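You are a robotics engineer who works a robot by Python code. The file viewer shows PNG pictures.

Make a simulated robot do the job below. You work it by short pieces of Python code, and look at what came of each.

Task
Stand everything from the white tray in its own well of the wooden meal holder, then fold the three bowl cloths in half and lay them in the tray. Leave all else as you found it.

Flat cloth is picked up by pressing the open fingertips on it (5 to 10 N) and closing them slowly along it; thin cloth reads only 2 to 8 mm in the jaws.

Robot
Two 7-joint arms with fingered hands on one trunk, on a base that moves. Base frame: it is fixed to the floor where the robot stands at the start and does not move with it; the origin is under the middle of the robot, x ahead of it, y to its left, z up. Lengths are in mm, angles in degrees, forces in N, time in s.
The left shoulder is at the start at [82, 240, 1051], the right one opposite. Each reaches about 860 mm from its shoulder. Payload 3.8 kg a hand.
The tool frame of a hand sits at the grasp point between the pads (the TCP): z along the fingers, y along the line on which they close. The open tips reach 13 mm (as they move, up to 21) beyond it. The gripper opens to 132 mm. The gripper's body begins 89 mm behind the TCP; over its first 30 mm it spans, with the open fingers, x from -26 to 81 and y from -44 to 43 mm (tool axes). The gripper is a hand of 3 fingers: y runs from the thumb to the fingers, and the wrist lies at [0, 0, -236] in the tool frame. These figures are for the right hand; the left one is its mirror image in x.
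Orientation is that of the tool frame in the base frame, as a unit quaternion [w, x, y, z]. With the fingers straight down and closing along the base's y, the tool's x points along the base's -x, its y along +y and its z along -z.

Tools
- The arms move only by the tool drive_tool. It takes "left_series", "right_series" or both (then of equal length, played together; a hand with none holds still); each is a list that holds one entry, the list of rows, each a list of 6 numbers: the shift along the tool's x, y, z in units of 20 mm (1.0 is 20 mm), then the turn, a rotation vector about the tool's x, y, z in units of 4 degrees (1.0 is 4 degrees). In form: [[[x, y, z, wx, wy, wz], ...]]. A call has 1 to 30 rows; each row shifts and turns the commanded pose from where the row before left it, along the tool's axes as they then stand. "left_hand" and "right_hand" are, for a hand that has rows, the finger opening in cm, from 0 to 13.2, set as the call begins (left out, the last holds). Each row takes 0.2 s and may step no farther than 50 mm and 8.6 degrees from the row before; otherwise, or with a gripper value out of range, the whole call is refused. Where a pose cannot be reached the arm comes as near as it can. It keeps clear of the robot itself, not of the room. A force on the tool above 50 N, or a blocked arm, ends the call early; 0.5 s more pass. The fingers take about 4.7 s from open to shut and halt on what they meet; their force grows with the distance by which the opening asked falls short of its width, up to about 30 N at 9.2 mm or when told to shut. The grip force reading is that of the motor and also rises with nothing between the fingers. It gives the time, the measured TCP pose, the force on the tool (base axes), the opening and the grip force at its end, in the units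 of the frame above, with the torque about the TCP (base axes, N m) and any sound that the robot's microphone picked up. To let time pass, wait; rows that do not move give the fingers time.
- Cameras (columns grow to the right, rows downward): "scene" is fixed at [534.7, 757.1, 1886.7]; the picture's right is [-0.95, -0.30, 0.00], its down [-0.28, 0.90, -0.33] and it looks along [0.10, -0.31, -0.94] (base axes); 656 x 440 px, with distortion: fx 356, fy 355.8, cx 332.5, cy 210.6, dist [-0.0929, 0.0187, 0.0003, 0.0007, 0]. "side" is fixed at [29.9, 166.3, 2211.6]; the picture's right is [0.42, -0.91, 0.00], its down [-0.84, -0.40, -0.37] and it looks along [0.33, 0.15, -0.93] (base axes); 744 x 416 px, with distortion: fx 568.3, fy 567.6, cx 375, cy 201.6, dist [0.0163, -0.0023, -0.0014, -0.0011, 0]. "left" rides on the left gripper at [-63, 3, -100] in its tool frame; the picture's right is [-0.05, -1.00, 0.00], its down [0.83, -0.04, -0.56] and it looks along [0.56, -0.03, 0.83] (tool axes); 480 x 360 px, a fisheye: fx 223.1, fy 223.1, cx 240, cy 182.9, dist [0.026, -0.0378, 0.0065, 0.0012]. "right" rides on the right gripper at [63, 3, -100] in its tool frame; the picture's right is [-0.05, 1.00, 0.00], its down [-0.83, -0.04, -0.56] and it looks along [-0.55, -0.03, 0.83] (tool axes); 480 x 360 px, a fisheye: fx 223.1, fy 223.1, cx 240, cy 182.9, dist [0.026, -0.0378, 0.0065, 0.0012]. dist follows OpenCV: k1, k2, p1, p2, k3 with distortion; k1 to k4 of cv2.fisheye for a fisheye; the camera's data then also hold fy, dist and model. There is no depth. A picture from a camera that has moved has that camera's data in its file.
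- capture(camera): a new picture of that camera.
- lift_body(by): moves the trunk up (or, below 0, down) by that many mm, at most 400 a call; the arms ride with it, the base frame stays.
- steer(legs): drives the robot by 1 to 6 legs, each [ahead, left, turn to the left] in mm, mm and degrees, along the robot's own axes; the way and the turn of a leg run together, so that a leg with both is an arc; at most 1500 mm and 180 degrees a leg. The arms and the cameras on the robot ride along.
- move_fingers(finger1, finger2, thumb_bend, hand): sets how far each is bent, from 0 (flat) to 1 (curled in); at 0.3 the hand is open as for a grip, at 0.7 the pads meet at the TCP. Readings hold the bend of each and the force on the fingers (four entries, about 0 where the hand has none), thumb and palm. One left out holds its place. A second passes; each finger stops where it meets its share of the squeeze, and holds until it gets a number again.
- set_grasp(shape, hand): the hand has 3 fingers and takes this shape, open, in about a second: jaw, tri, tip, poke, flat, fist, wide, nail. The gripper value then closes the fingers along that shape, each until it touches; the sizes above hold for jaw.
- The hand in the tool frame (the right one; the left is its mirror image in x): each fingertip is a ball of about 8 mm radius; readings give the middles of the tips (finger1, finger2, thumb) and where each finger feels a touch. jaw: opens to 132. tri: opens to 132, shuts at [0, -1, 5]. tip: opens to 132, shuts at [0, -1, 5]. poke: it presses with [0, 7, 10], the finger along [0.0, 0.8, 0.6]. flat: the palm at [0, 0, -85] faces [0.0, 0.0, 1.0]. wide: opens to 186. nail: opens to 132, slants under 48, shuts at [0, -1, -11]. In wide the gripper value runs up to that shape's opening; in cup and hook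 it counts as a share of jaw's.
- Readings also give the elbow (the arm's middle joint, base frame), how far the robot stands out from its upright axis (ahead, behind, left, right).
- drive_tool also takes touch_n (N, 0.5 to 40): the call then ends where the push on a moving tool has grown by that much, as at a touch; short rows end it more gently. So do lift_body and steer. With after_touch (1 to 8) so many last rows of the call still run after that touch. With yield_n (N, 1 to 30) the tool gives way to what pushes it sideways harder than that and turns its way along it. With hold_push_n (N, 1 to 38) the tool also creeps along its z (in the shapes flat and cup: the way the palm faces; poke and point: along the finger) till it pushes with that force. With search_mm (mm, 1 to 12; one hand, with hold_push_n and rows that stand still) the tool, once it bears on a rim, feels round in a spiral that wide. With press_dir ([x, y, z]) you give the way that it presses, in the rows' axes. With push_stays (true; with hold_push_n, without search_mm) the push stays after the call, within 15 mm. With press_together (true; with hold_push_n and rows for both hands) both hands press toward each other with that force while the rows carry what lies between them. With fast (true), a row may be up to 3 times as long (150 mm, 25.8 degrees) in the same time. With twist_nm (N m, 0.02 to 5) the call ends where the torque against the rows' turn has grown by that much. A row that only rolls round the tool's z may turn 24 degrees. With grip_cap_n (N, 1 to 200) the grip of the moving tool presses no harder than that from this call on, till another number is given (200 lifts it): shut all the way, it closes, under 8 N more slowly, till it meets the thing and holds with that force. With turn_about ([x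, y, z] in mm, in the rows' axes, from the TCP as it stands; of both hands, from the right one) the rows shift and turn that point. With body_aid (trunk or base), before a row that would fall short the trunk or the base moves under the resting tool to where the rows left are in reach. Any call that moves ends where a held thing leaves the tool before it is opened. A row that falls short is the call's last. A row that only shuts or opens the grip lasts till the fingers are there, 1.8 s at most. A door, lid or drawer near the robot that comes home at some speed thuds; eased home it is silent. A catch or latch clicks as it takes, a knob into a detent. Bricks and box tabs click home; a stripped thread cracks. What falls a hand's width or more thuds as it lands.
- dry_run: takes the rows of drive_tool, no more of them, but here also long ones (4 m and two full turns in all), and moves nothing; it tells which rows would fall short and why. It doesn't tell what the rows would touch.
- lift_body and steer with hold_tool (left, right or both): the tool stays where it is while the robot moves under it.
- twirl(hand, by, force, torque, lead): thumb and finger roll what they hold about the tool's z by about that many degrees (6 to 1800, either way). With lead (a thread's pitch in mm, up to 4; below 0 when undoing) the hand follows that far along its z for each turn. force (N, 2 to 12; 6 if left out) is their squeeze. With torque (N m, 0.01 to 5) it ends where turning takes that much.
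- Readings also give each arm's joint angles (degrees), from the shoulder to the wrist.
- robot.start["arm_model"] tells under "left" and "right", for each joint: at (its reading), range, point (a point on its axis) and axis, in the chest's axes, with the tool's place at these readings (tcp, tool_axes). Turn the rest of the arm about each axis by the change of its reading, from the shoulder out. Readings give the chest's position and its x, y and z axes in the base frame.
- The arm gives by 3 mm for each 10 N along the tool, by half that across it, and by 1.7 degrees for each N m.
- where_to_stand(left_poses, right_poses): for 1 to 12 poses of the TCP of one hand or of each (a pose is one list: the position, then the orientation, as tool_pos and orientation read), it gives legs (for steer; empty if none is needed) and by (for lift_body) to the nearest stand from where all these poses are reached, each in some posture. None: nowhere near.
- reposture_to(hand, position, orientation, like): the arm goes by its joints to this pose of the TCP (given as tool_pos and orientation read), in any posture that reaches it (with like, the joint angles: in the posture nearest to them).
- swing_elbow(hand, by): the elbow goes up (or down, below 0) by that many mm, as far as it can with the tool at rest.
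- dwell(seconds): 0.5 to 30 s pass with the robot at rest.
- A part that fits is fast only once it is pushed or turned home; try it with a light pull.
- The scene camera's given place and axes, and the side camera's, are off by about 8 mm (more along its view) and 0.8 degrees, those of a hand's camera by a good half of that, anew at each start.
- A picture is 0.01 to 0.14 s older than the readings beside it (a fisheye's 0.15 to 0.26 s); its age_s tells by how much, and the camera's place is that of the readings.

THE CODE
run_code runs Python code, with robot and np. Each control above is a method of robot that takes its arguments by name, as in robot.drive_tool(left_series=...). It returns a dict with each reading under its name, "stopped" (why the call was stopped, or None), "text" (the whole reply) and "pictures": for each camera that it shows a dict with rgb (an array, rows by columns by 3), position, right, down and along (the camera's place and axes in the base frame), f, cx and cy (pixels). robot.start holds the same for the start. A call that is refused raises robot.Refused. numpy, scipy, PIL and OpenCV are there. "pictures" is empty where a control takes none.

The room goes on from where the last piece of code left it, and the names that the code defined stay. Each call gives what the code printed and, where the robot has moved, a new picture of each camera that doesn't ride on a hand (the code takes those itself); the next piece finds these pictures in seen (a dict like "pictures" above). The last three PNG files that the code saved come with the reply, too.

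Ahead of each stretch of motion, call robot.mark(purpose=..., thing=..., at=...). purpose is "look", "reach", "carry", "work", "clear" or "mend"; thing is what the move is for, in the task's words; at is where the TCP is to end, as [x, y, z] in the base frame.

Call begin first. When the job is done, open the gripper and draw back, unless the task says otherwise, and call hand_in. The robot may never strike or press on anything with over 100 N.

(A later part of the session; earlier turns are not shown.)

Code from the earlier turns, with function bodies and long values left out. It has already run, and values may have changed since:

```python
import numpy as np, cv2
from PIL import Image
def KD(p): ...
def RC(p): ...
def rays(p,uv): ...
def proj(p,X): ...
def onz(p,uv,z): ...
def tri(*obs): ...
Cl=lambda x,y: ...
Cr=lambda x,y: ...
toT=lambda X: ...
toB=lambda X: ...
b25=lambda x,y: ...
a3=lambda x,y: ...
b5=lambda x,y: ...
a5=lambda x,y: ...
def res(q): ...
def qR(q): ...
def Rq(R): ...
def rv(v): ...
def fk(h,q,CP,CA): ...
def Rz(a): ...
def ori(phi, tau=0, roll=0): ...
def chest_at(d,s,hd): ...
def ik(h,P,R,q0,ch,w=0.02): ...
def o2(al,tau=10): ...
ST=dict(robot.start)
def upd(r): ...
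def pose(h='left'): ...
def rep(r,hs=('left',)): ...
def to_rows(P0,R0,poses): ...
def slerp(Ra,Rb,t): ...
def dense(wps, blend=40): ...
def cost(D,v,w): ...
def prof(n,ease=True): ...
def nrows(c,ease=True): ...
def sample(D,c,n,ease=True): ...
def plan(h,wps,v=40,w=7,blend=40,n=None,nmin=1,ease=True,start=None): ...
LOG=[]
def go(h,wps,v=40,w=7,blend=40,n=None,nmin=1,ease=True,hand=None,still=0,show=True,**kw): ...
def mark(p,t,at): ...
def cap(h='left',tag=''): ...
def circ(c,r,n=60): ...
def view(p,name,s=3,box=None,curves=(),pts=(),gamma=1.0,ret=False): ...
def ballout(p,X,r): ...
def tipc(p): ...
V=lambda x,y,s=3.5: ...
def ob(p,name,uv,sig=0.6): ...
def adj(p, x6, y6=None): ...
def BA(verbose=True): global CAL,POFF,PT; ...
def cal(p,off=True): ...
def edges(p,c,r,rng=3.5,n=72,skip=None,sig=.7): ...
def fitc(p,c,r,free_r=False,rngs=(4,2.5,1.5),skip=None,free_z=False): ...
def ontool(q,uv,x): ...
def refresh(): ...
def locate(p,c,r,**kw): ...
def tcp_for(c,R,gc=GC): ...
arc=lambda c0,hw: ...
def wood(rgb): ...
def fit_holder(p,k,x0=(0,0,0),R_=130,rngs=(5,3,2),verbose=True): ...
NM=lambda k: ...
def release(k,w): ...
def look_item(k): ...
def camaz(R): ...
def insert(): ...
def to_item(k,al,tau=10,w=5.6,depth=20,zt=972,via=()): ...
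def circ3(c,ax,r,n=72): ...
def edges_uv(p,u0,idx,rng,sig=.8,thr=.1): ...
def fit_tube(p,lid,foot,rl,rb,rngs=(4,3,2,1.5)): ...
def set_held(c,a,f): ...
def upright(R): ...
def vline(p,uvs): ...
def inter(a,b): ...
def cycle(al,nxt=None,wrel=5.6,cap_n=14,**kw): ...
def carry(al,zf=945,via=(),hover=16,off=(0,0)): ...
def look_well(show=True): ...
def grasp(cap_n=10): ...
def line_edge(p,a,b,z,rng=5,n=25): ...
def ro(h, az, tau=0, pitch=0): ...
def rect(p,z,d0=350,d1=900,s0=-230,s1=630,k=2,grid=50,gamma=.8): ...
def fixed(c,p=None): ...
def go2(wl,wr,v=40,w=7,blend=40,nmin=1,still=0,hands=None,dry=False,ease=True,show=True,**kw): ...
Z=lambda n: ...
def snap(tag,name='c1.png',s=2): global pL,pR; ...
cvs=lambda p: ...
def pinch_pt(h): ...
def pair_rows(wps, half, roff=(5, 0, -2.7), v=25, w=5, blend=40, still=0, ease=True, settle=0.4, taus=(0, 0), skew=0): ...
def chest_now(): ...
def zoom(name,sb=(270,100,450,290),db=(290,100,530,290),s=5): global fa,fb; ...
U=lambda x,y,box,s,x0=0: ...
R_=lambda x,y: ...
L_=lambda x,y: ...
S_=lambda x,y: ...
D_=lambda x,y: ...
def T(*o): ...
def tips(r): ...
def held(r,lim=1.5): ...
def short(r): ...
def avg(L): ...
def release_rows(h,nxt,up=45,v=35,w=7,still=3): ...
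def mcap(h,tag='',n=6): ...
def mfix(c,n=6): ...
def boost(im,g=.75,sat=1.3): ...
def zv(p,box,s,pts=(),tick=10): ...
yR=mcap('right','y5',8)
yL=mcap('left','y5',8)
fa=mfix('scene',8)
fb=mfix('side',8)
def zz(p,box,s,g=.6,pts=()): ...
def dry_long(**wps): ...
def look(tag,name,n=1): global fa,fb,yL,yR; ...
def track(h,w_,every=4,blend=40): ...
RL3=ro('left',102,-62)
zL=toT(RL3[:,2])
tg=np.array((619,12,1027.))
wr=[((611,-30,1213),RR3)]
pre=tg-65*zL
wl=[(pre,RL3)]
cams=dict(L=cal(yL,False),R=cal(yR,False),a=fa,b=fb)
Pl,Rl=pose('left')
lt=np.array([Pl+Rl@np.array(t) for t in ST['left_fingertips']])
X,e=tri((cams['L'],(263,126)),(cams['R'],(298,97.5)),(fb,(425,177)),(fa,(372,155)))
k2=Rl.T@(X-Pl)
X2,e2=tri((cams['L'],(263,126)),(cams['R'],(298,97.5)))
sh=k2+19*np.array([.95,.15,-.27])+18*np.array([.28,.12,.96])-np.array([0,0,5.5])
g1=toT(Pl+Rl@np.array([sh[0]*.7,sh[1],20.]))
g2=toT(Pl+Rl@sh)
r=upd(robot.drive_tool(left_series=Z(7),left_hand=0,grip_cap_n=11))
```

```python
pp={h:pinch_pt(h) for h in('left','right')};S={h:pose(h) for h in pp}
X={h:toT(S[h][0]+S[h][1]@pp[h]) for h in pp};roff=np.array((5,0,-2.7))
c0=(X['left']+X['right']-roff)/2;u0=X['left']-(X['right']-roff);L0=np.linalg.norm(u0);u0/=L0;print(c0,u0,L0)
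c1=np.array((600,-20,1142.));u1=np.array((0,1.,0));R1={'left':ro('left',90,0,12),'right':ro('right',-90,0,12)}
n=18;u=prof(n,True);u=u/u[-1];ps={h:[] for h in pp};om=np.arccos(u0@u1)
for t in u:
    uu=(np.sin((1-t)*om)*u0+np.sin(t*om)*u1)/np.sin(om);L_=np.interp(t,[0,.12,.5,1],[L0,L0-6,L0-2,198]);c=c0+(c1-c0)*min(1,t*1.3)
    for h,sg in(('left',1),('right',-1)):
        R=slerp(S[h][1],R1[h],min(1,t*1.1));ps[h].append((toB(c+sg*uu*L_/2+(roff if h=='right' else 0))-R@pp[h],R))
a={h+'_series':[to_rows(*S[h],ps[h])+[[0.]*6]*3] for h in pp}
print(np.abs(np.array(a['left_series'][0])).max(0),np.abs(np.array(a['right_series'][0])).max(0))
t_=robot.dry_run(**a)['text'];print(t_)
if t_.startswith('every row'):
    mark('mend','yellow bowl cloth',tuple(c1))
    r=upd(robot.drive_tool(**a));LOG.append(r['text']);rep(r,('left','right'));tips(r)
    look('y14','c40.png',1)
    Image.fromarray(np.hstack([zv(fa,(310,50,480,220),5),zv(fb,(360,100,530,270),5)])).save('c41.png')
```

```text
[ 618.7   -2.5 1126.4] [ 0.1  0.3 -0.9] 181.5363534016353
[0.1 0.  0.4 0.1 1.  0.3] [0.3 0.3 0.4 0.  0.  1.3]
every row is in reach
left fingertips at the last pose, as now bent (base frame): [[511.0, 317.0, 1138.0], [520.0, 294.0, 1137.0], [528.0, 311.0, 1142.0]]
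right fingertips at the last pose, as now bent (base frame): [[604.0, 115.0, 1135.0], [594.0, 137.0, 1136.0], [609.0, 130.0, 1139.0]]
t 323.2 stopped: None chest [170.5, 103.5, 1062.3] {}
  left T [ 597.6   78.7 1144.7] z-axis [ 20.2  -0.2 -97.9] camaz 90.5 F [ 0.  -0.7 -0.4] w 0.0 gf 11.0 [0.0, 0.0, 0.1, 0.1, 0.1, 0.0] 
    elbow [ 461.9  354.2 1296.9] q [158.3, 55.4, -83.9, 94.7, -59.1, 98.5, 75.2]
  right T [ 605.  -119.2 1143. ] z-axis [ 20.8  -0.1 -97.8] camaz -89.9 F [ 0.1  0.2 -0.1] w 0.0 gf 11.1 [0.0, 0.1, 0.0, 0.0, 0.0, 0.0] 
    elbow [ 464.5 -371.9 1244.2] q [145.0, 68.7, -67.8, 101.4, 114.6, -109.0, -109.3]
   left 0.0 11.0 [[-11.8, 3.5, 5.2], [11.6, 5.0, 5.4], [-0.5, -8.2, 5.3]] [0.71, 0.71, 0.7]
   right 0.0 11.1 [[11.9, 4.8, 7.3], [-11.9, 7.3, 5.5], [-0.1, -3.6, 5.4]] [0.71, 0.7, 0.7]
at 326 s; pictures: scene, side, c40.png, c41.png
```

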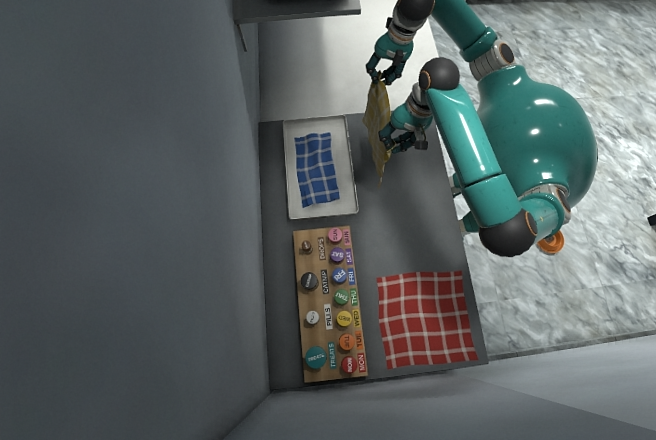

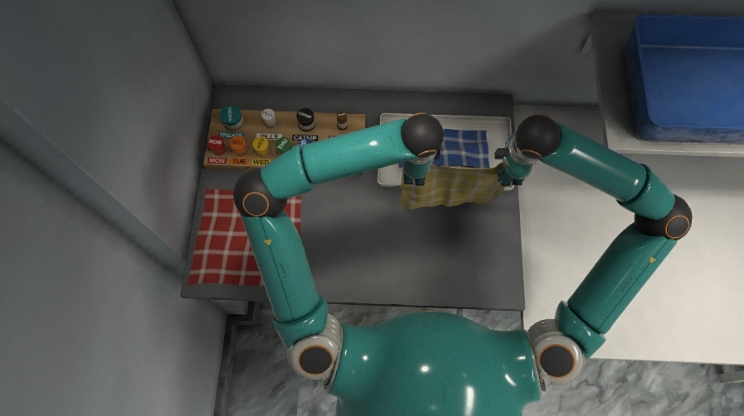

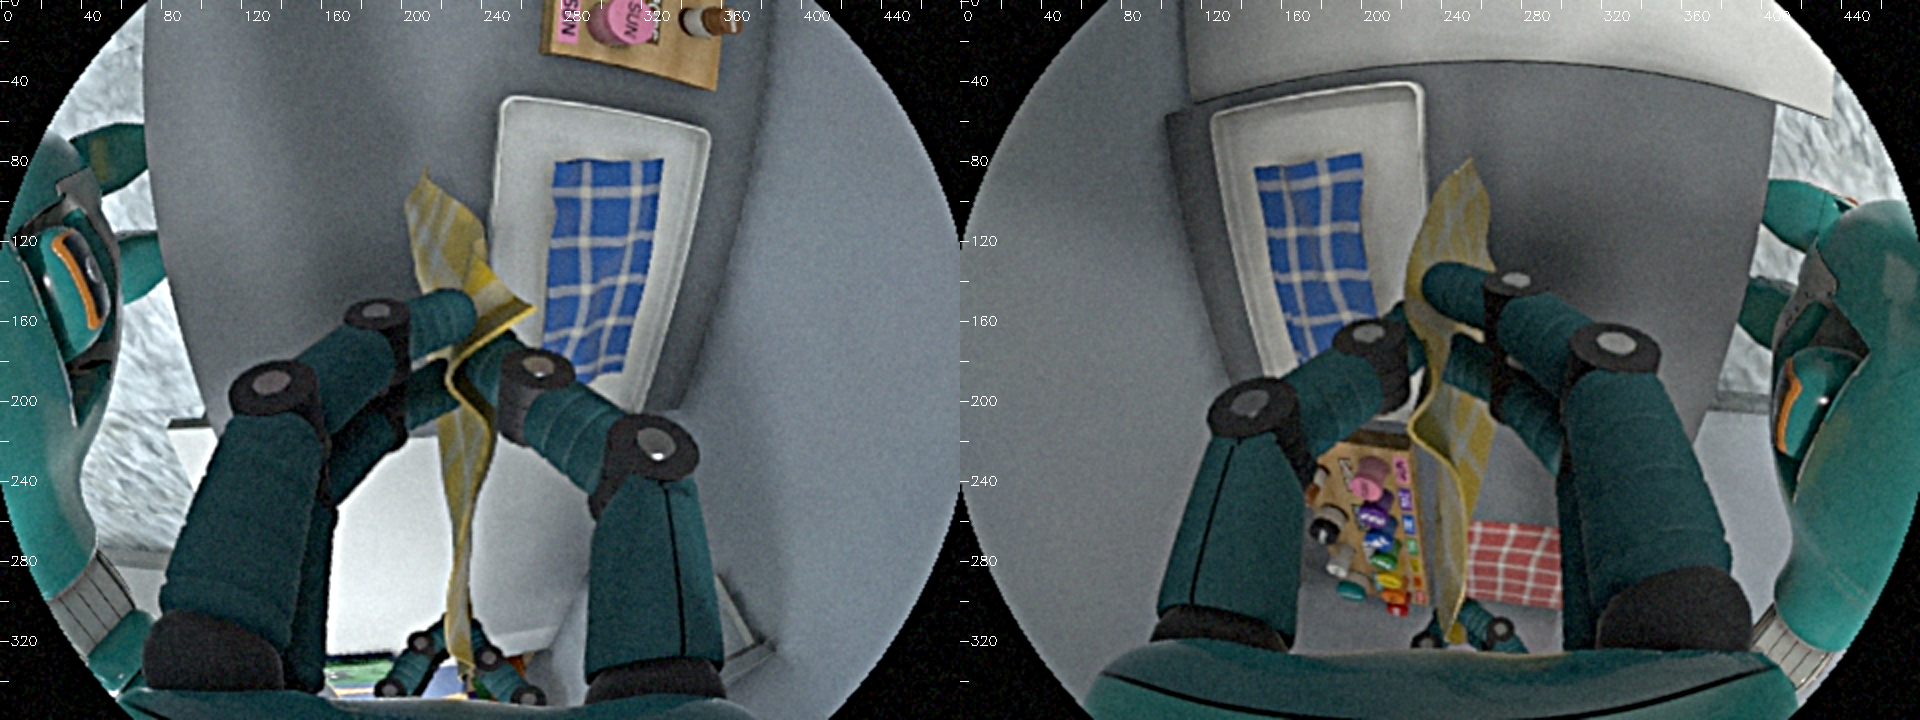

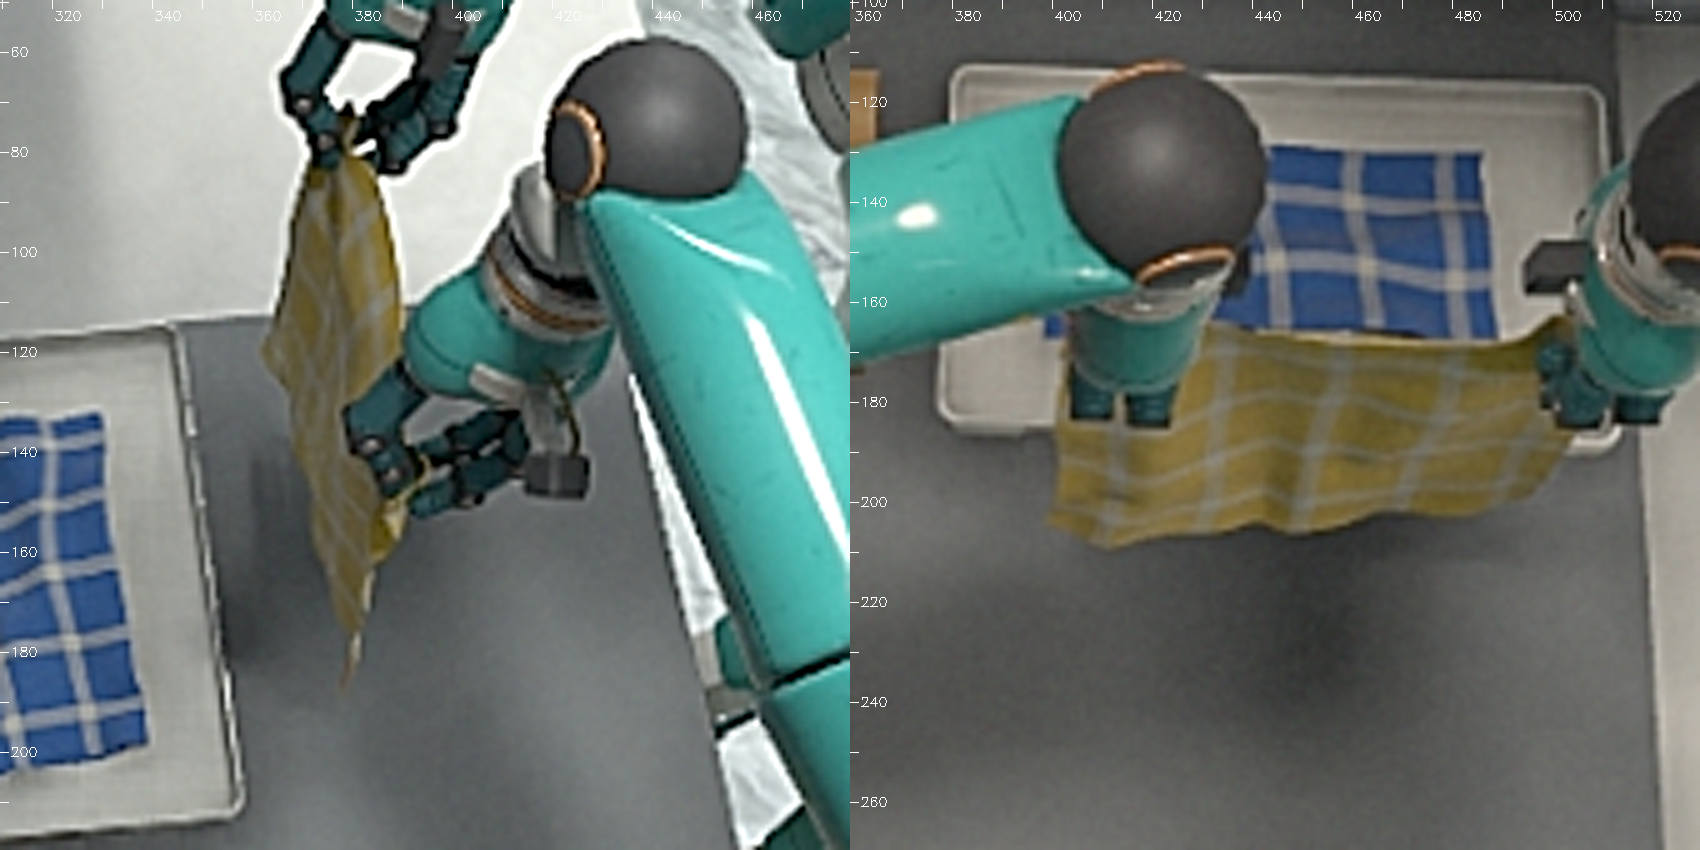

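```python
cams=dict(L=cal(yL,False),R=cal(yR,False),a=fa,b=fb)
for k,f in dict(BL=dict(L=(212,84),b=(399.5,204),a=(378,187)),BR=dict(R=(255,78),a=(362,120)),mid=dict(L=(202,104),b=(411,209))).items():
    X,e=tri(*[(cams[c],uv) for c,uv in f.items()]);print(k,toT(X),round(e,1))
for h in('left','right'):
    P,R=pose(h);print(h,toT(P+R@pinch_pt(h)))
rows=pair_rows([((685,-18,1124),20),((855,-18,975),38),((795,-18,950),32),((750,-18,900),25)],97.5,v=25,w=5)
print(len(rows['left_series'][0]),robot.dry_run(**rows)['text'])
```

```text
BL [606.6  93.6 906.8] 5.1
BR [ 628.1 -140.4  920. ] 4.4
mid [593.7  64.5 905.7] 4.7
left [ 600.2   78.8 1142.2]
right [ 604.5 -119.2 1139.8]
19 every row is in reach
left fingertips at the last pose, as now bent (base frame): [[651.0, 378.0, 895.0], [659.0, 355.0, 896.0], [665.0, 371.0, 901.0]]
right fingertips at the last pose, as now bent (base frame): [[744.0, 178.0, 892.0], [732.0, 200.0, 892.0], [746.0, 192.0, 898.0]]
at 331 s; pictures: scene, side
```

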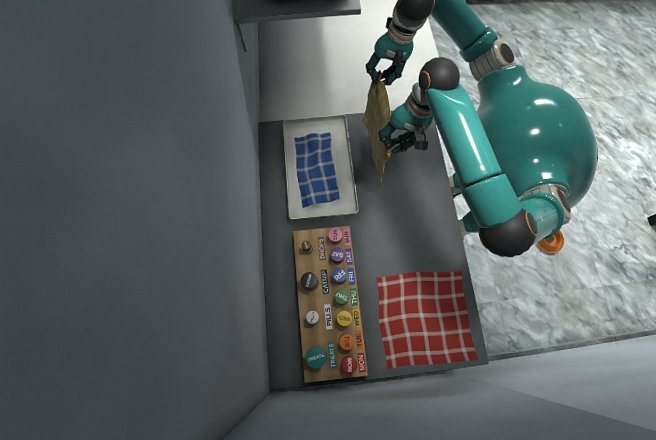

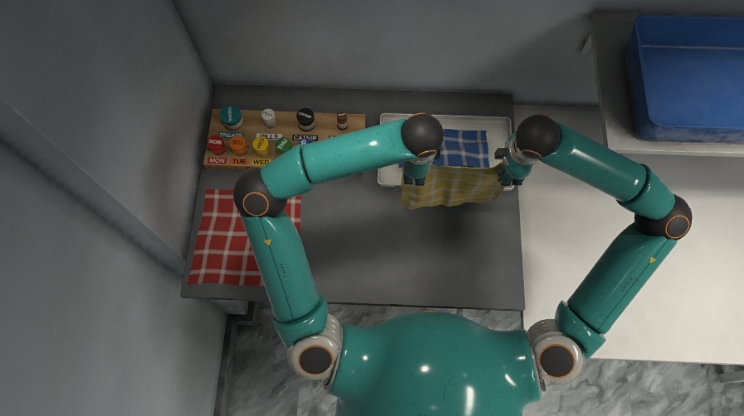

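```python
mark('work','yellow bowl cloth',(848,-13,976))
r=upd(robot.drive_tool(**pair_rows([((680,-14,1128),20),((848,-13,976),36)],97.5,v=15,w=4,blend=25,settle=.2)));LOG.append(r['text']);short(r)
mark('work','yellow bowl cloth',(755,-13,905))
r=upd(robot.drive_tool(**pair_rows([((800,-13,953),31),((755,-13,905),25)],97.5,v=12,w=4,blend=25,still=2)));LOG.append(r['text']);short(r)
def trayview(tag,name,zl=868,n=1):
    look(tag,name,n)
    a=rect(cal(yL,False),zl+2,660,900,-200,170,k=2.5);b=rect(cal(yR,False),zl,660,900,-200,170,k=2.5);c=rect(fa,zl-5,660,900,-200,170,k=2.5);d=rect(fb,zl-5,660,900,-200,170,k=2.5)
    Image.fromarray(np.vstack([np.hstack([a,b]),np.hstack([c,d])])).save(name[:-4]+'r.png')
trayview('y15','c42.png')
```

```text
t 336.6 None [('left', array([846.1,  84.7, 978. ]), 0.0, 10.9, array([ 0.1,  0.1, -0.1])), ('right', array([ 853. , -110.5,  977.2]), 0.0, 10.9, array([ 0.3,  0.2, -0.2]))]
t 340.0 None [('left', array([751.5,  85. , 907. ]), 0.0, 10.9, array([ 0.5, -0. , -0.3])), ('right', array([ 759.7, -110.4,  905.1]), 0.0, 11.0, array([ 0.4,  0.2, -0.3]))]
at 343 s; pictures: scene, side, c42.png, c42r.png
```

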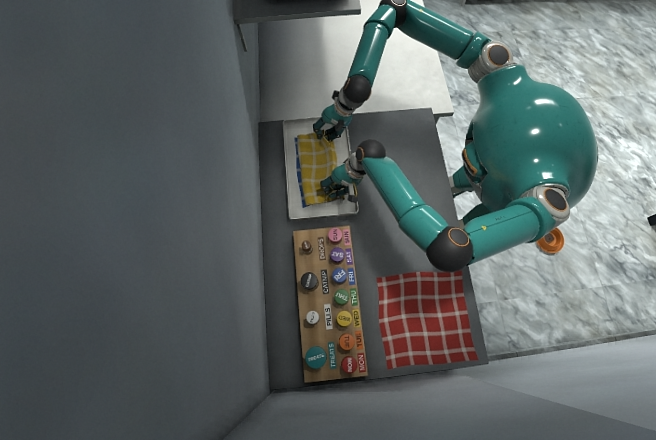

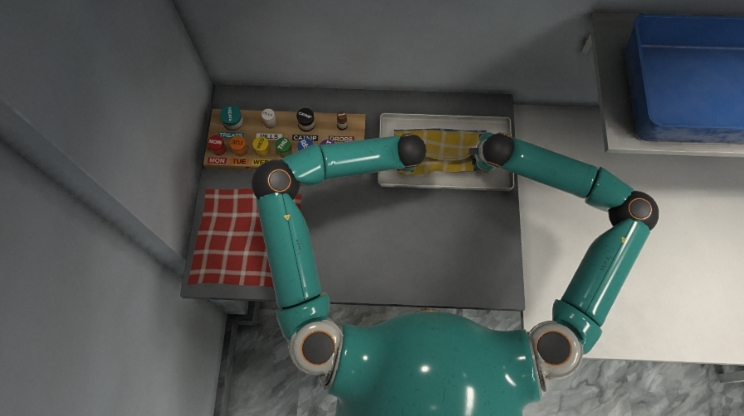

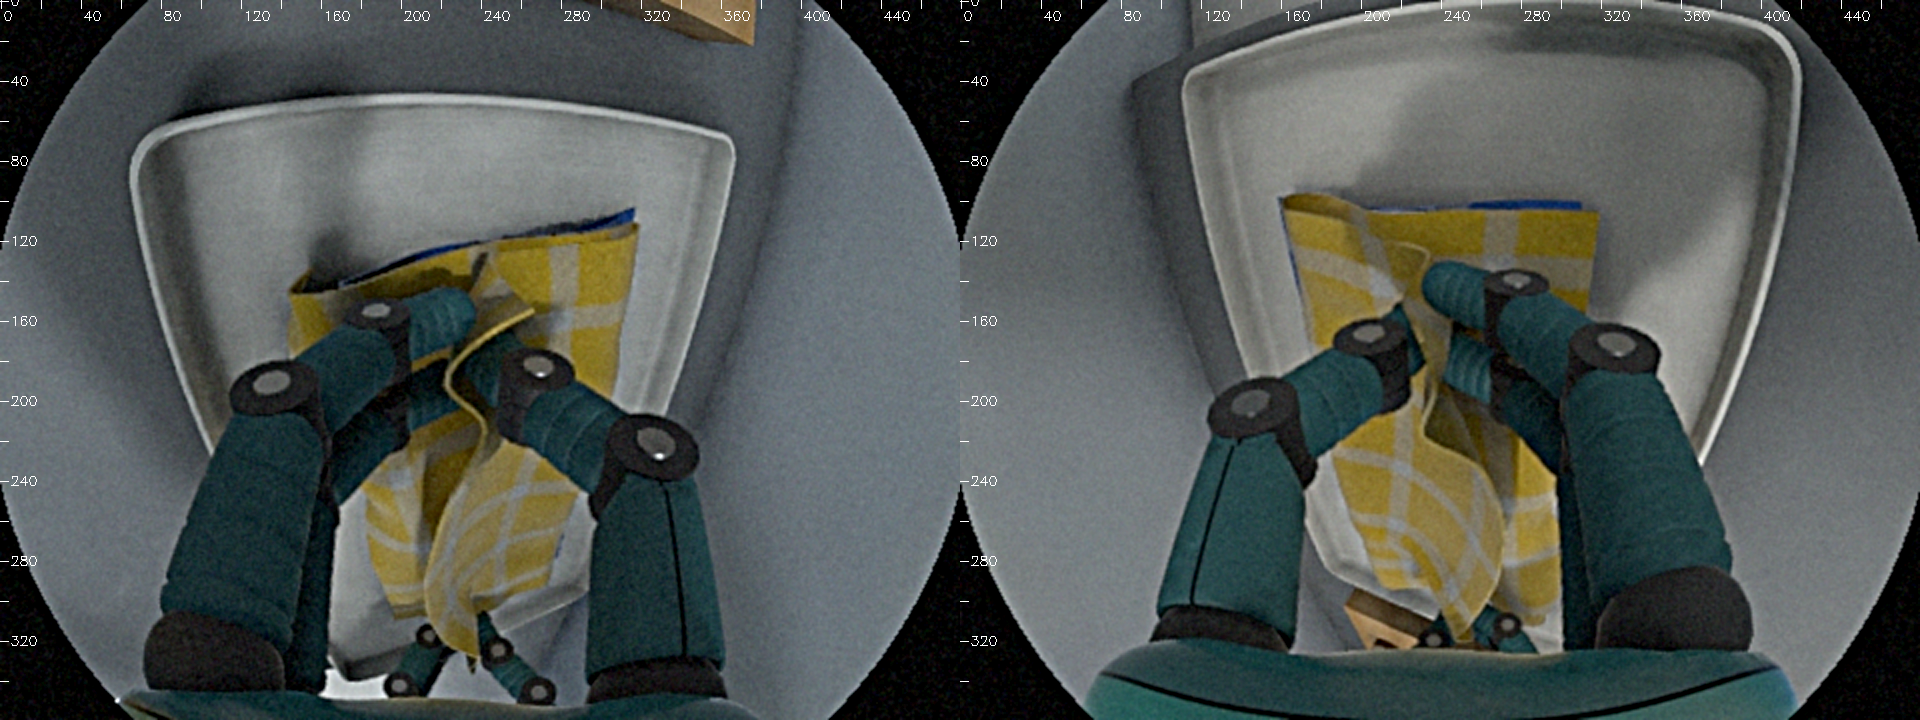

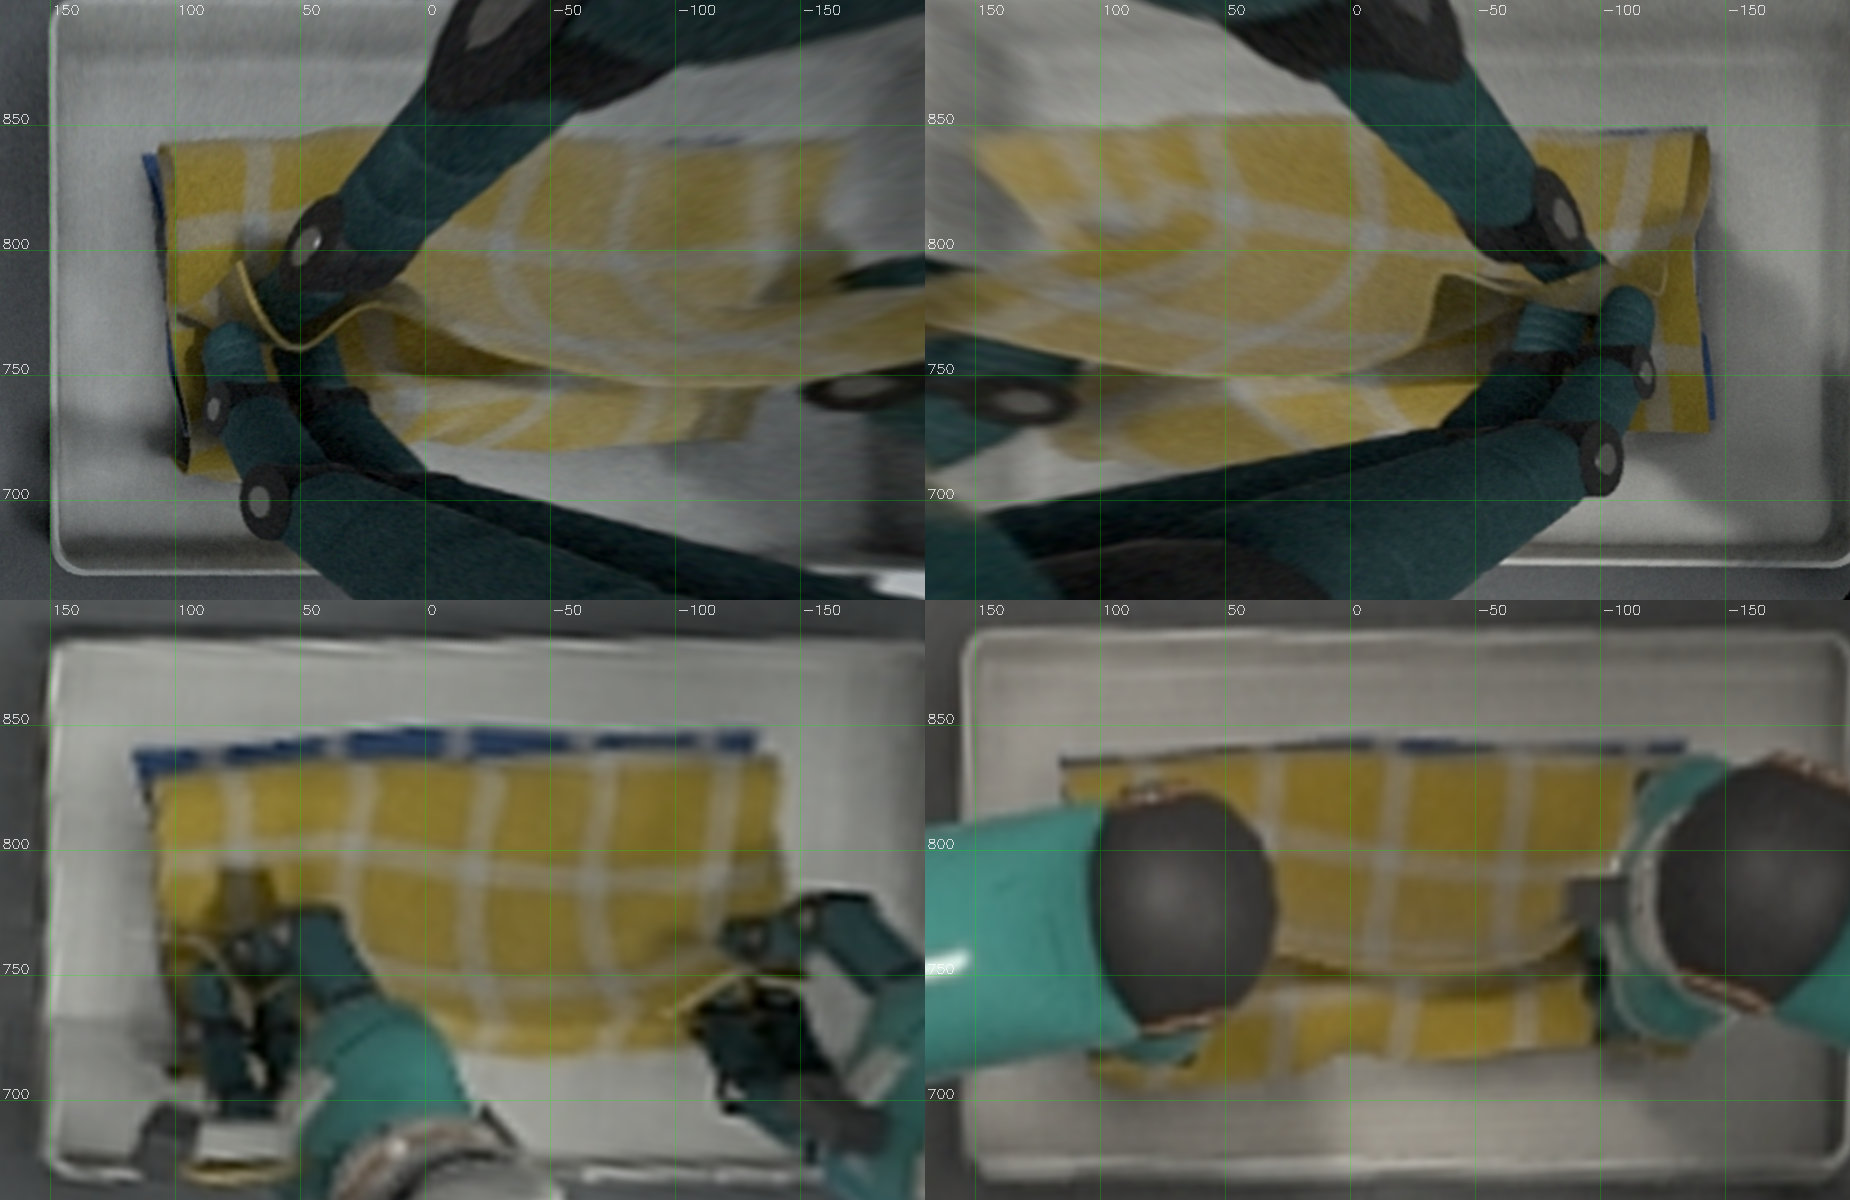

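```python
mark('work','yellow bowl cloth',(741,-13,897))
r=upd(robot.drive_tool(**pair_rows([((741,-13,897),25)],97.5,v=7,w=4,skew=-2,settle=1)));short(r)
mark('clear','yellow bowl cloth',(670,0,975))
r=upd(robot.drive_tool(left_series=Z(2),right_series=Z(2),left_hand=3,right_hand=3,grip_cap_n=200));short(r)
W={}
for h,ds in(('left',25),('right',25)):
    P,R=pose(h);p=toT(P);W[h]=[(p+(-28,0,22),R),(p+(-60,ds,78),ro(h,90 if h=='left' else -90,0,14))]
r=go2(W['left'],W['right'],v=16,w=4,blend=15,still=2,hands=4.5)
trayview('y16','c43.png',872,3)
```

```text
t 345.3 None [('left', array([736.6,  84.4, 898.8]), 0.0, 10.8, array([ 0.4,  0.1, -0.1])), ('right', array([ 747.6, -110.2,  897.1]), 0.0, 10.7, array([ 0.6,  0.5, -0.4]))]
t 346.8 None [('left', array([736.5,  84.1, 898.8]), 30.7, 0.1, array([0.6, 0.1, 0. ])), ('right', array([ 747.7, -110.1,  897.2]), 30.1, 0.2, array([ 0.6,  0.3, -0.3]))]
t 349.1 stopped: None chest [170.4, 103.3, 1063.2] {}
  left T [676.8 108.7 977.9] z-axis [ 23.5   0.5 -97.2] camaz 89.9 F [ 0.  -0.4 -0.3] w 45.1 gf 0.1 [0.0, 0.1, 0.0, 0.0, 0.0, 0.0] 
    elbow [ 504.5  382.7 1222.9] q [141.2, 58.3, -92.0, 104.0, -77.2, 80.8, 73.8]
  right T [688.3 -85.5 976. ] z-axis [ 24.   -0.3 -97.1] camaz -89.9 F [ 0.1  0.3 -0.1] w 43.8 gf 0.0 [0.1, 0.0, 0.0, 0.0, 0.1, 0.0] 
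    elbow [ 512.7 -357.9 1171.1] q [127.4, 62.5, -75.3, 104.8, 95.3, -90.6, -108.9]
at 349 s; pictures: scene, side, c43.png, c43r.png
```

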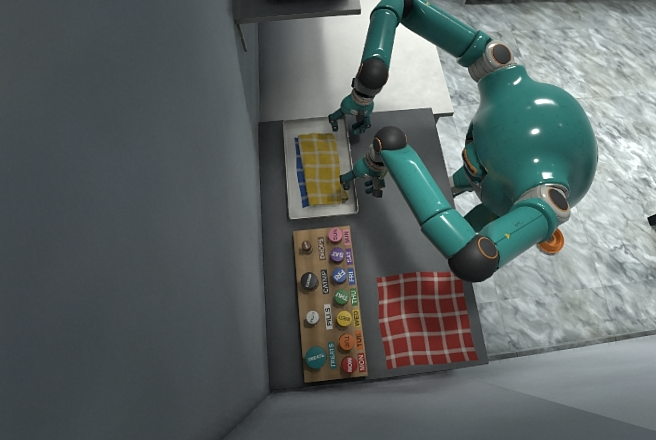

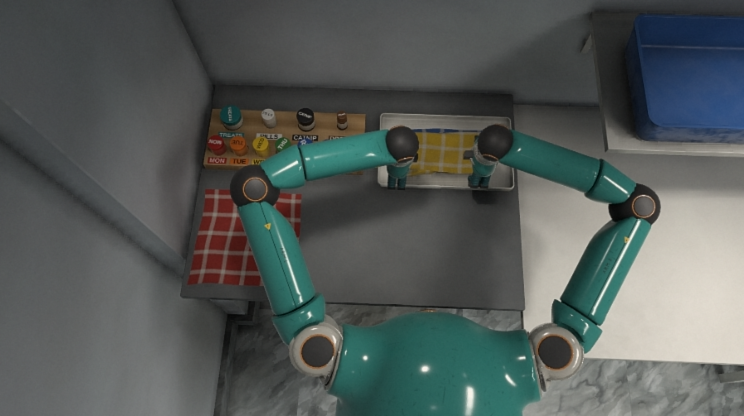

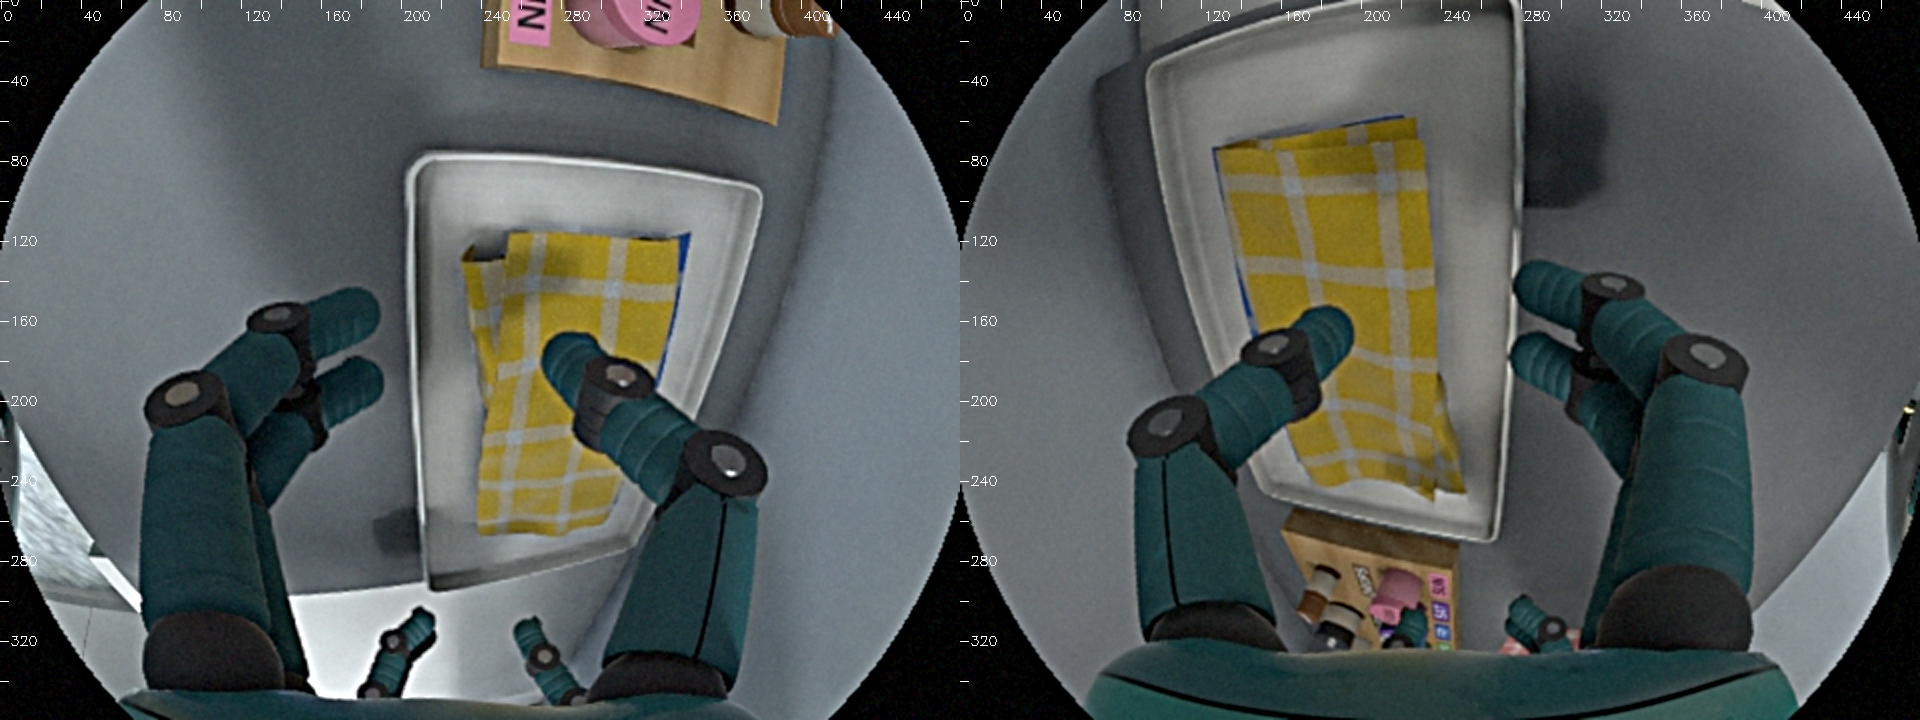

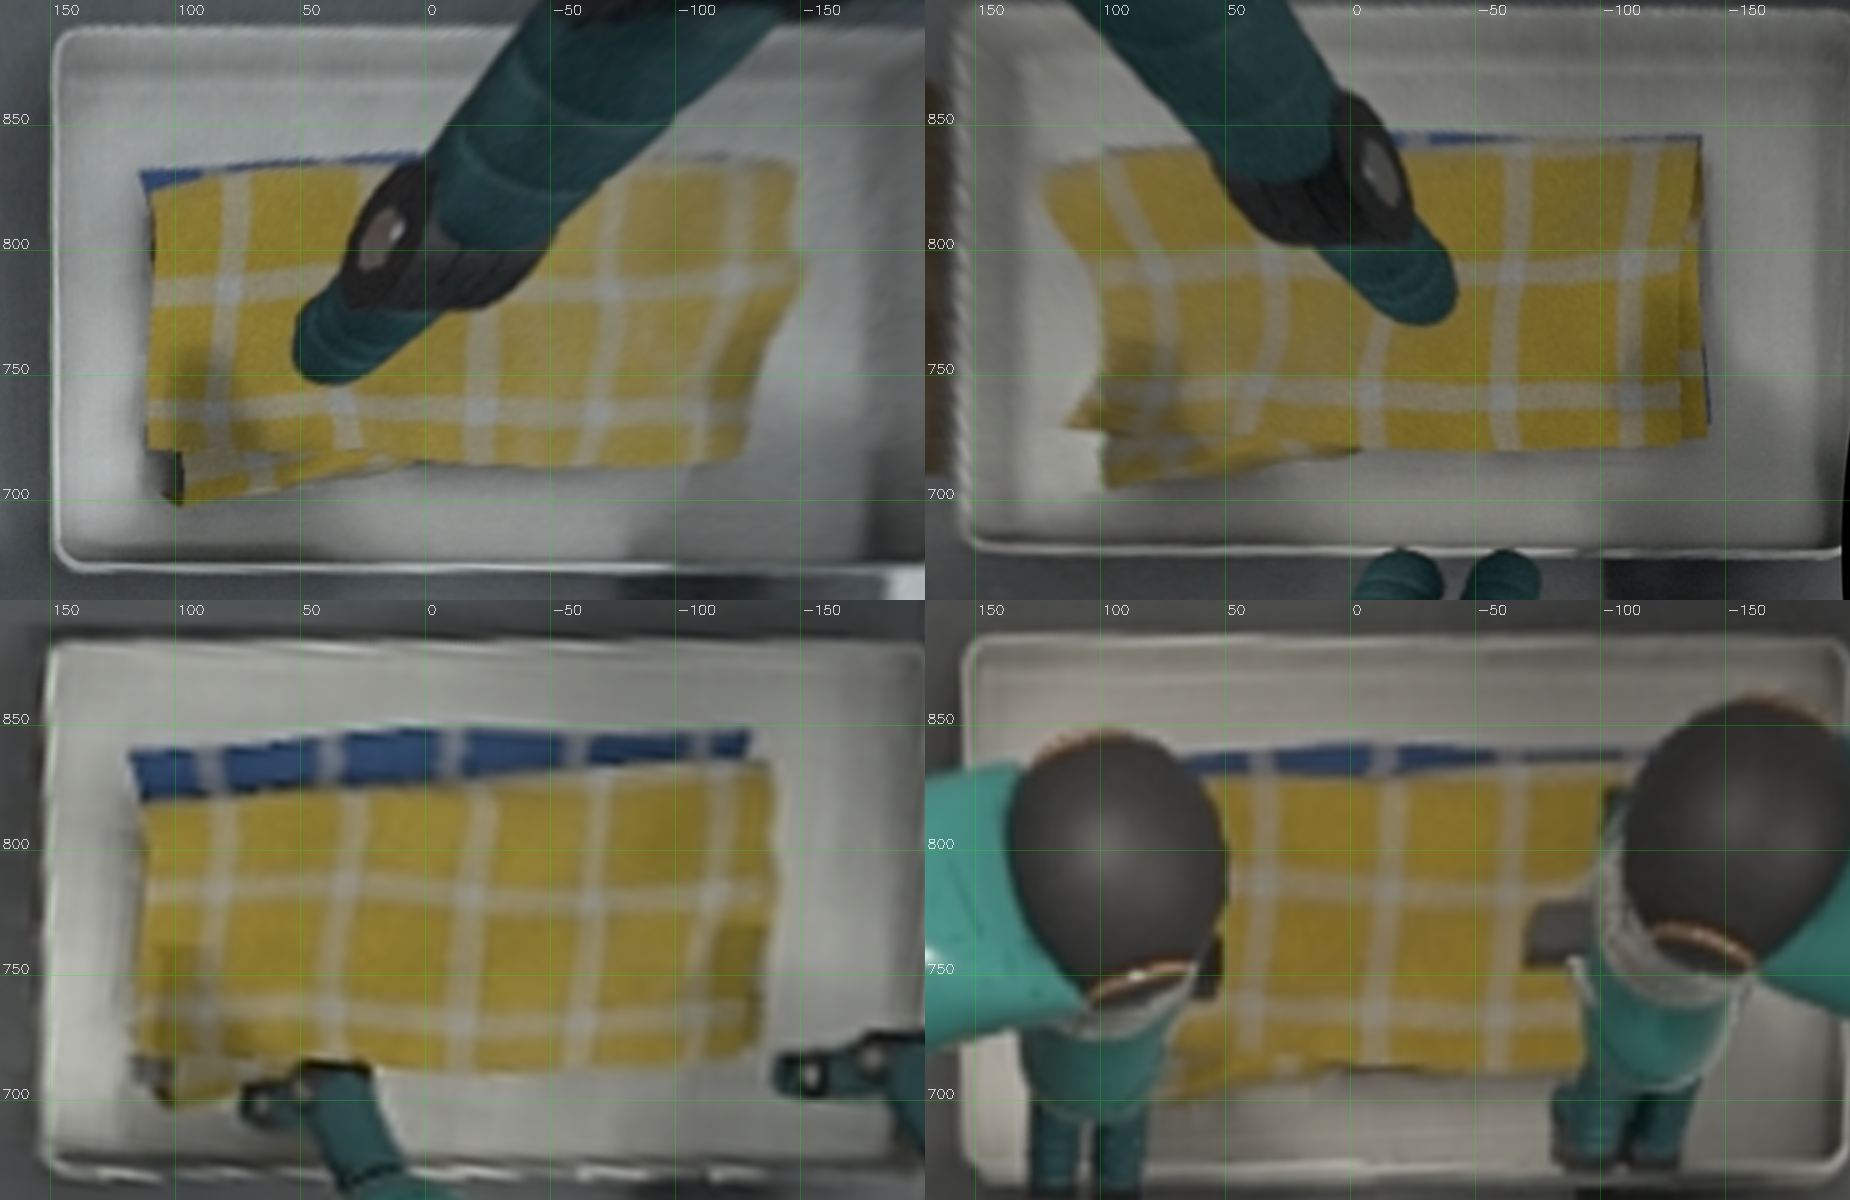

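```python
look('y17','c43.png',8)
Image.fromarray(np.hstack([zz(yL,(215,100,305,200),10,g=.8),zz(yR,(185,170,275,270),10,g=.8)])).save('c44.png')
cams=dict(L=cal(yL,False),R=cal(yR,False),a=fa,b=fb)
for k,f in dict(topL=dict(L=(254,116),R=(237,250)),botL=dict(L=(231,130),R=(252,245.5)),topR=dict(L=(238,267),R=(231,70)),cross=dict(L=(306,144),R=(196,232))).items():
    X,e=tri(*[(cams[c],uv) for c,uv in f.items()]);print(k,toT(X),round(e,1))
```

```text
topL [724.4 110.3 872.5] 3.4
botL [702.2  96.2 871.3] 3.3
topR [ 719.7 -131.4  869.8] 3.0
cross [784.3  80.2 877.7] 1.9
at 349 s; pictures: c43.png, c44.png
```

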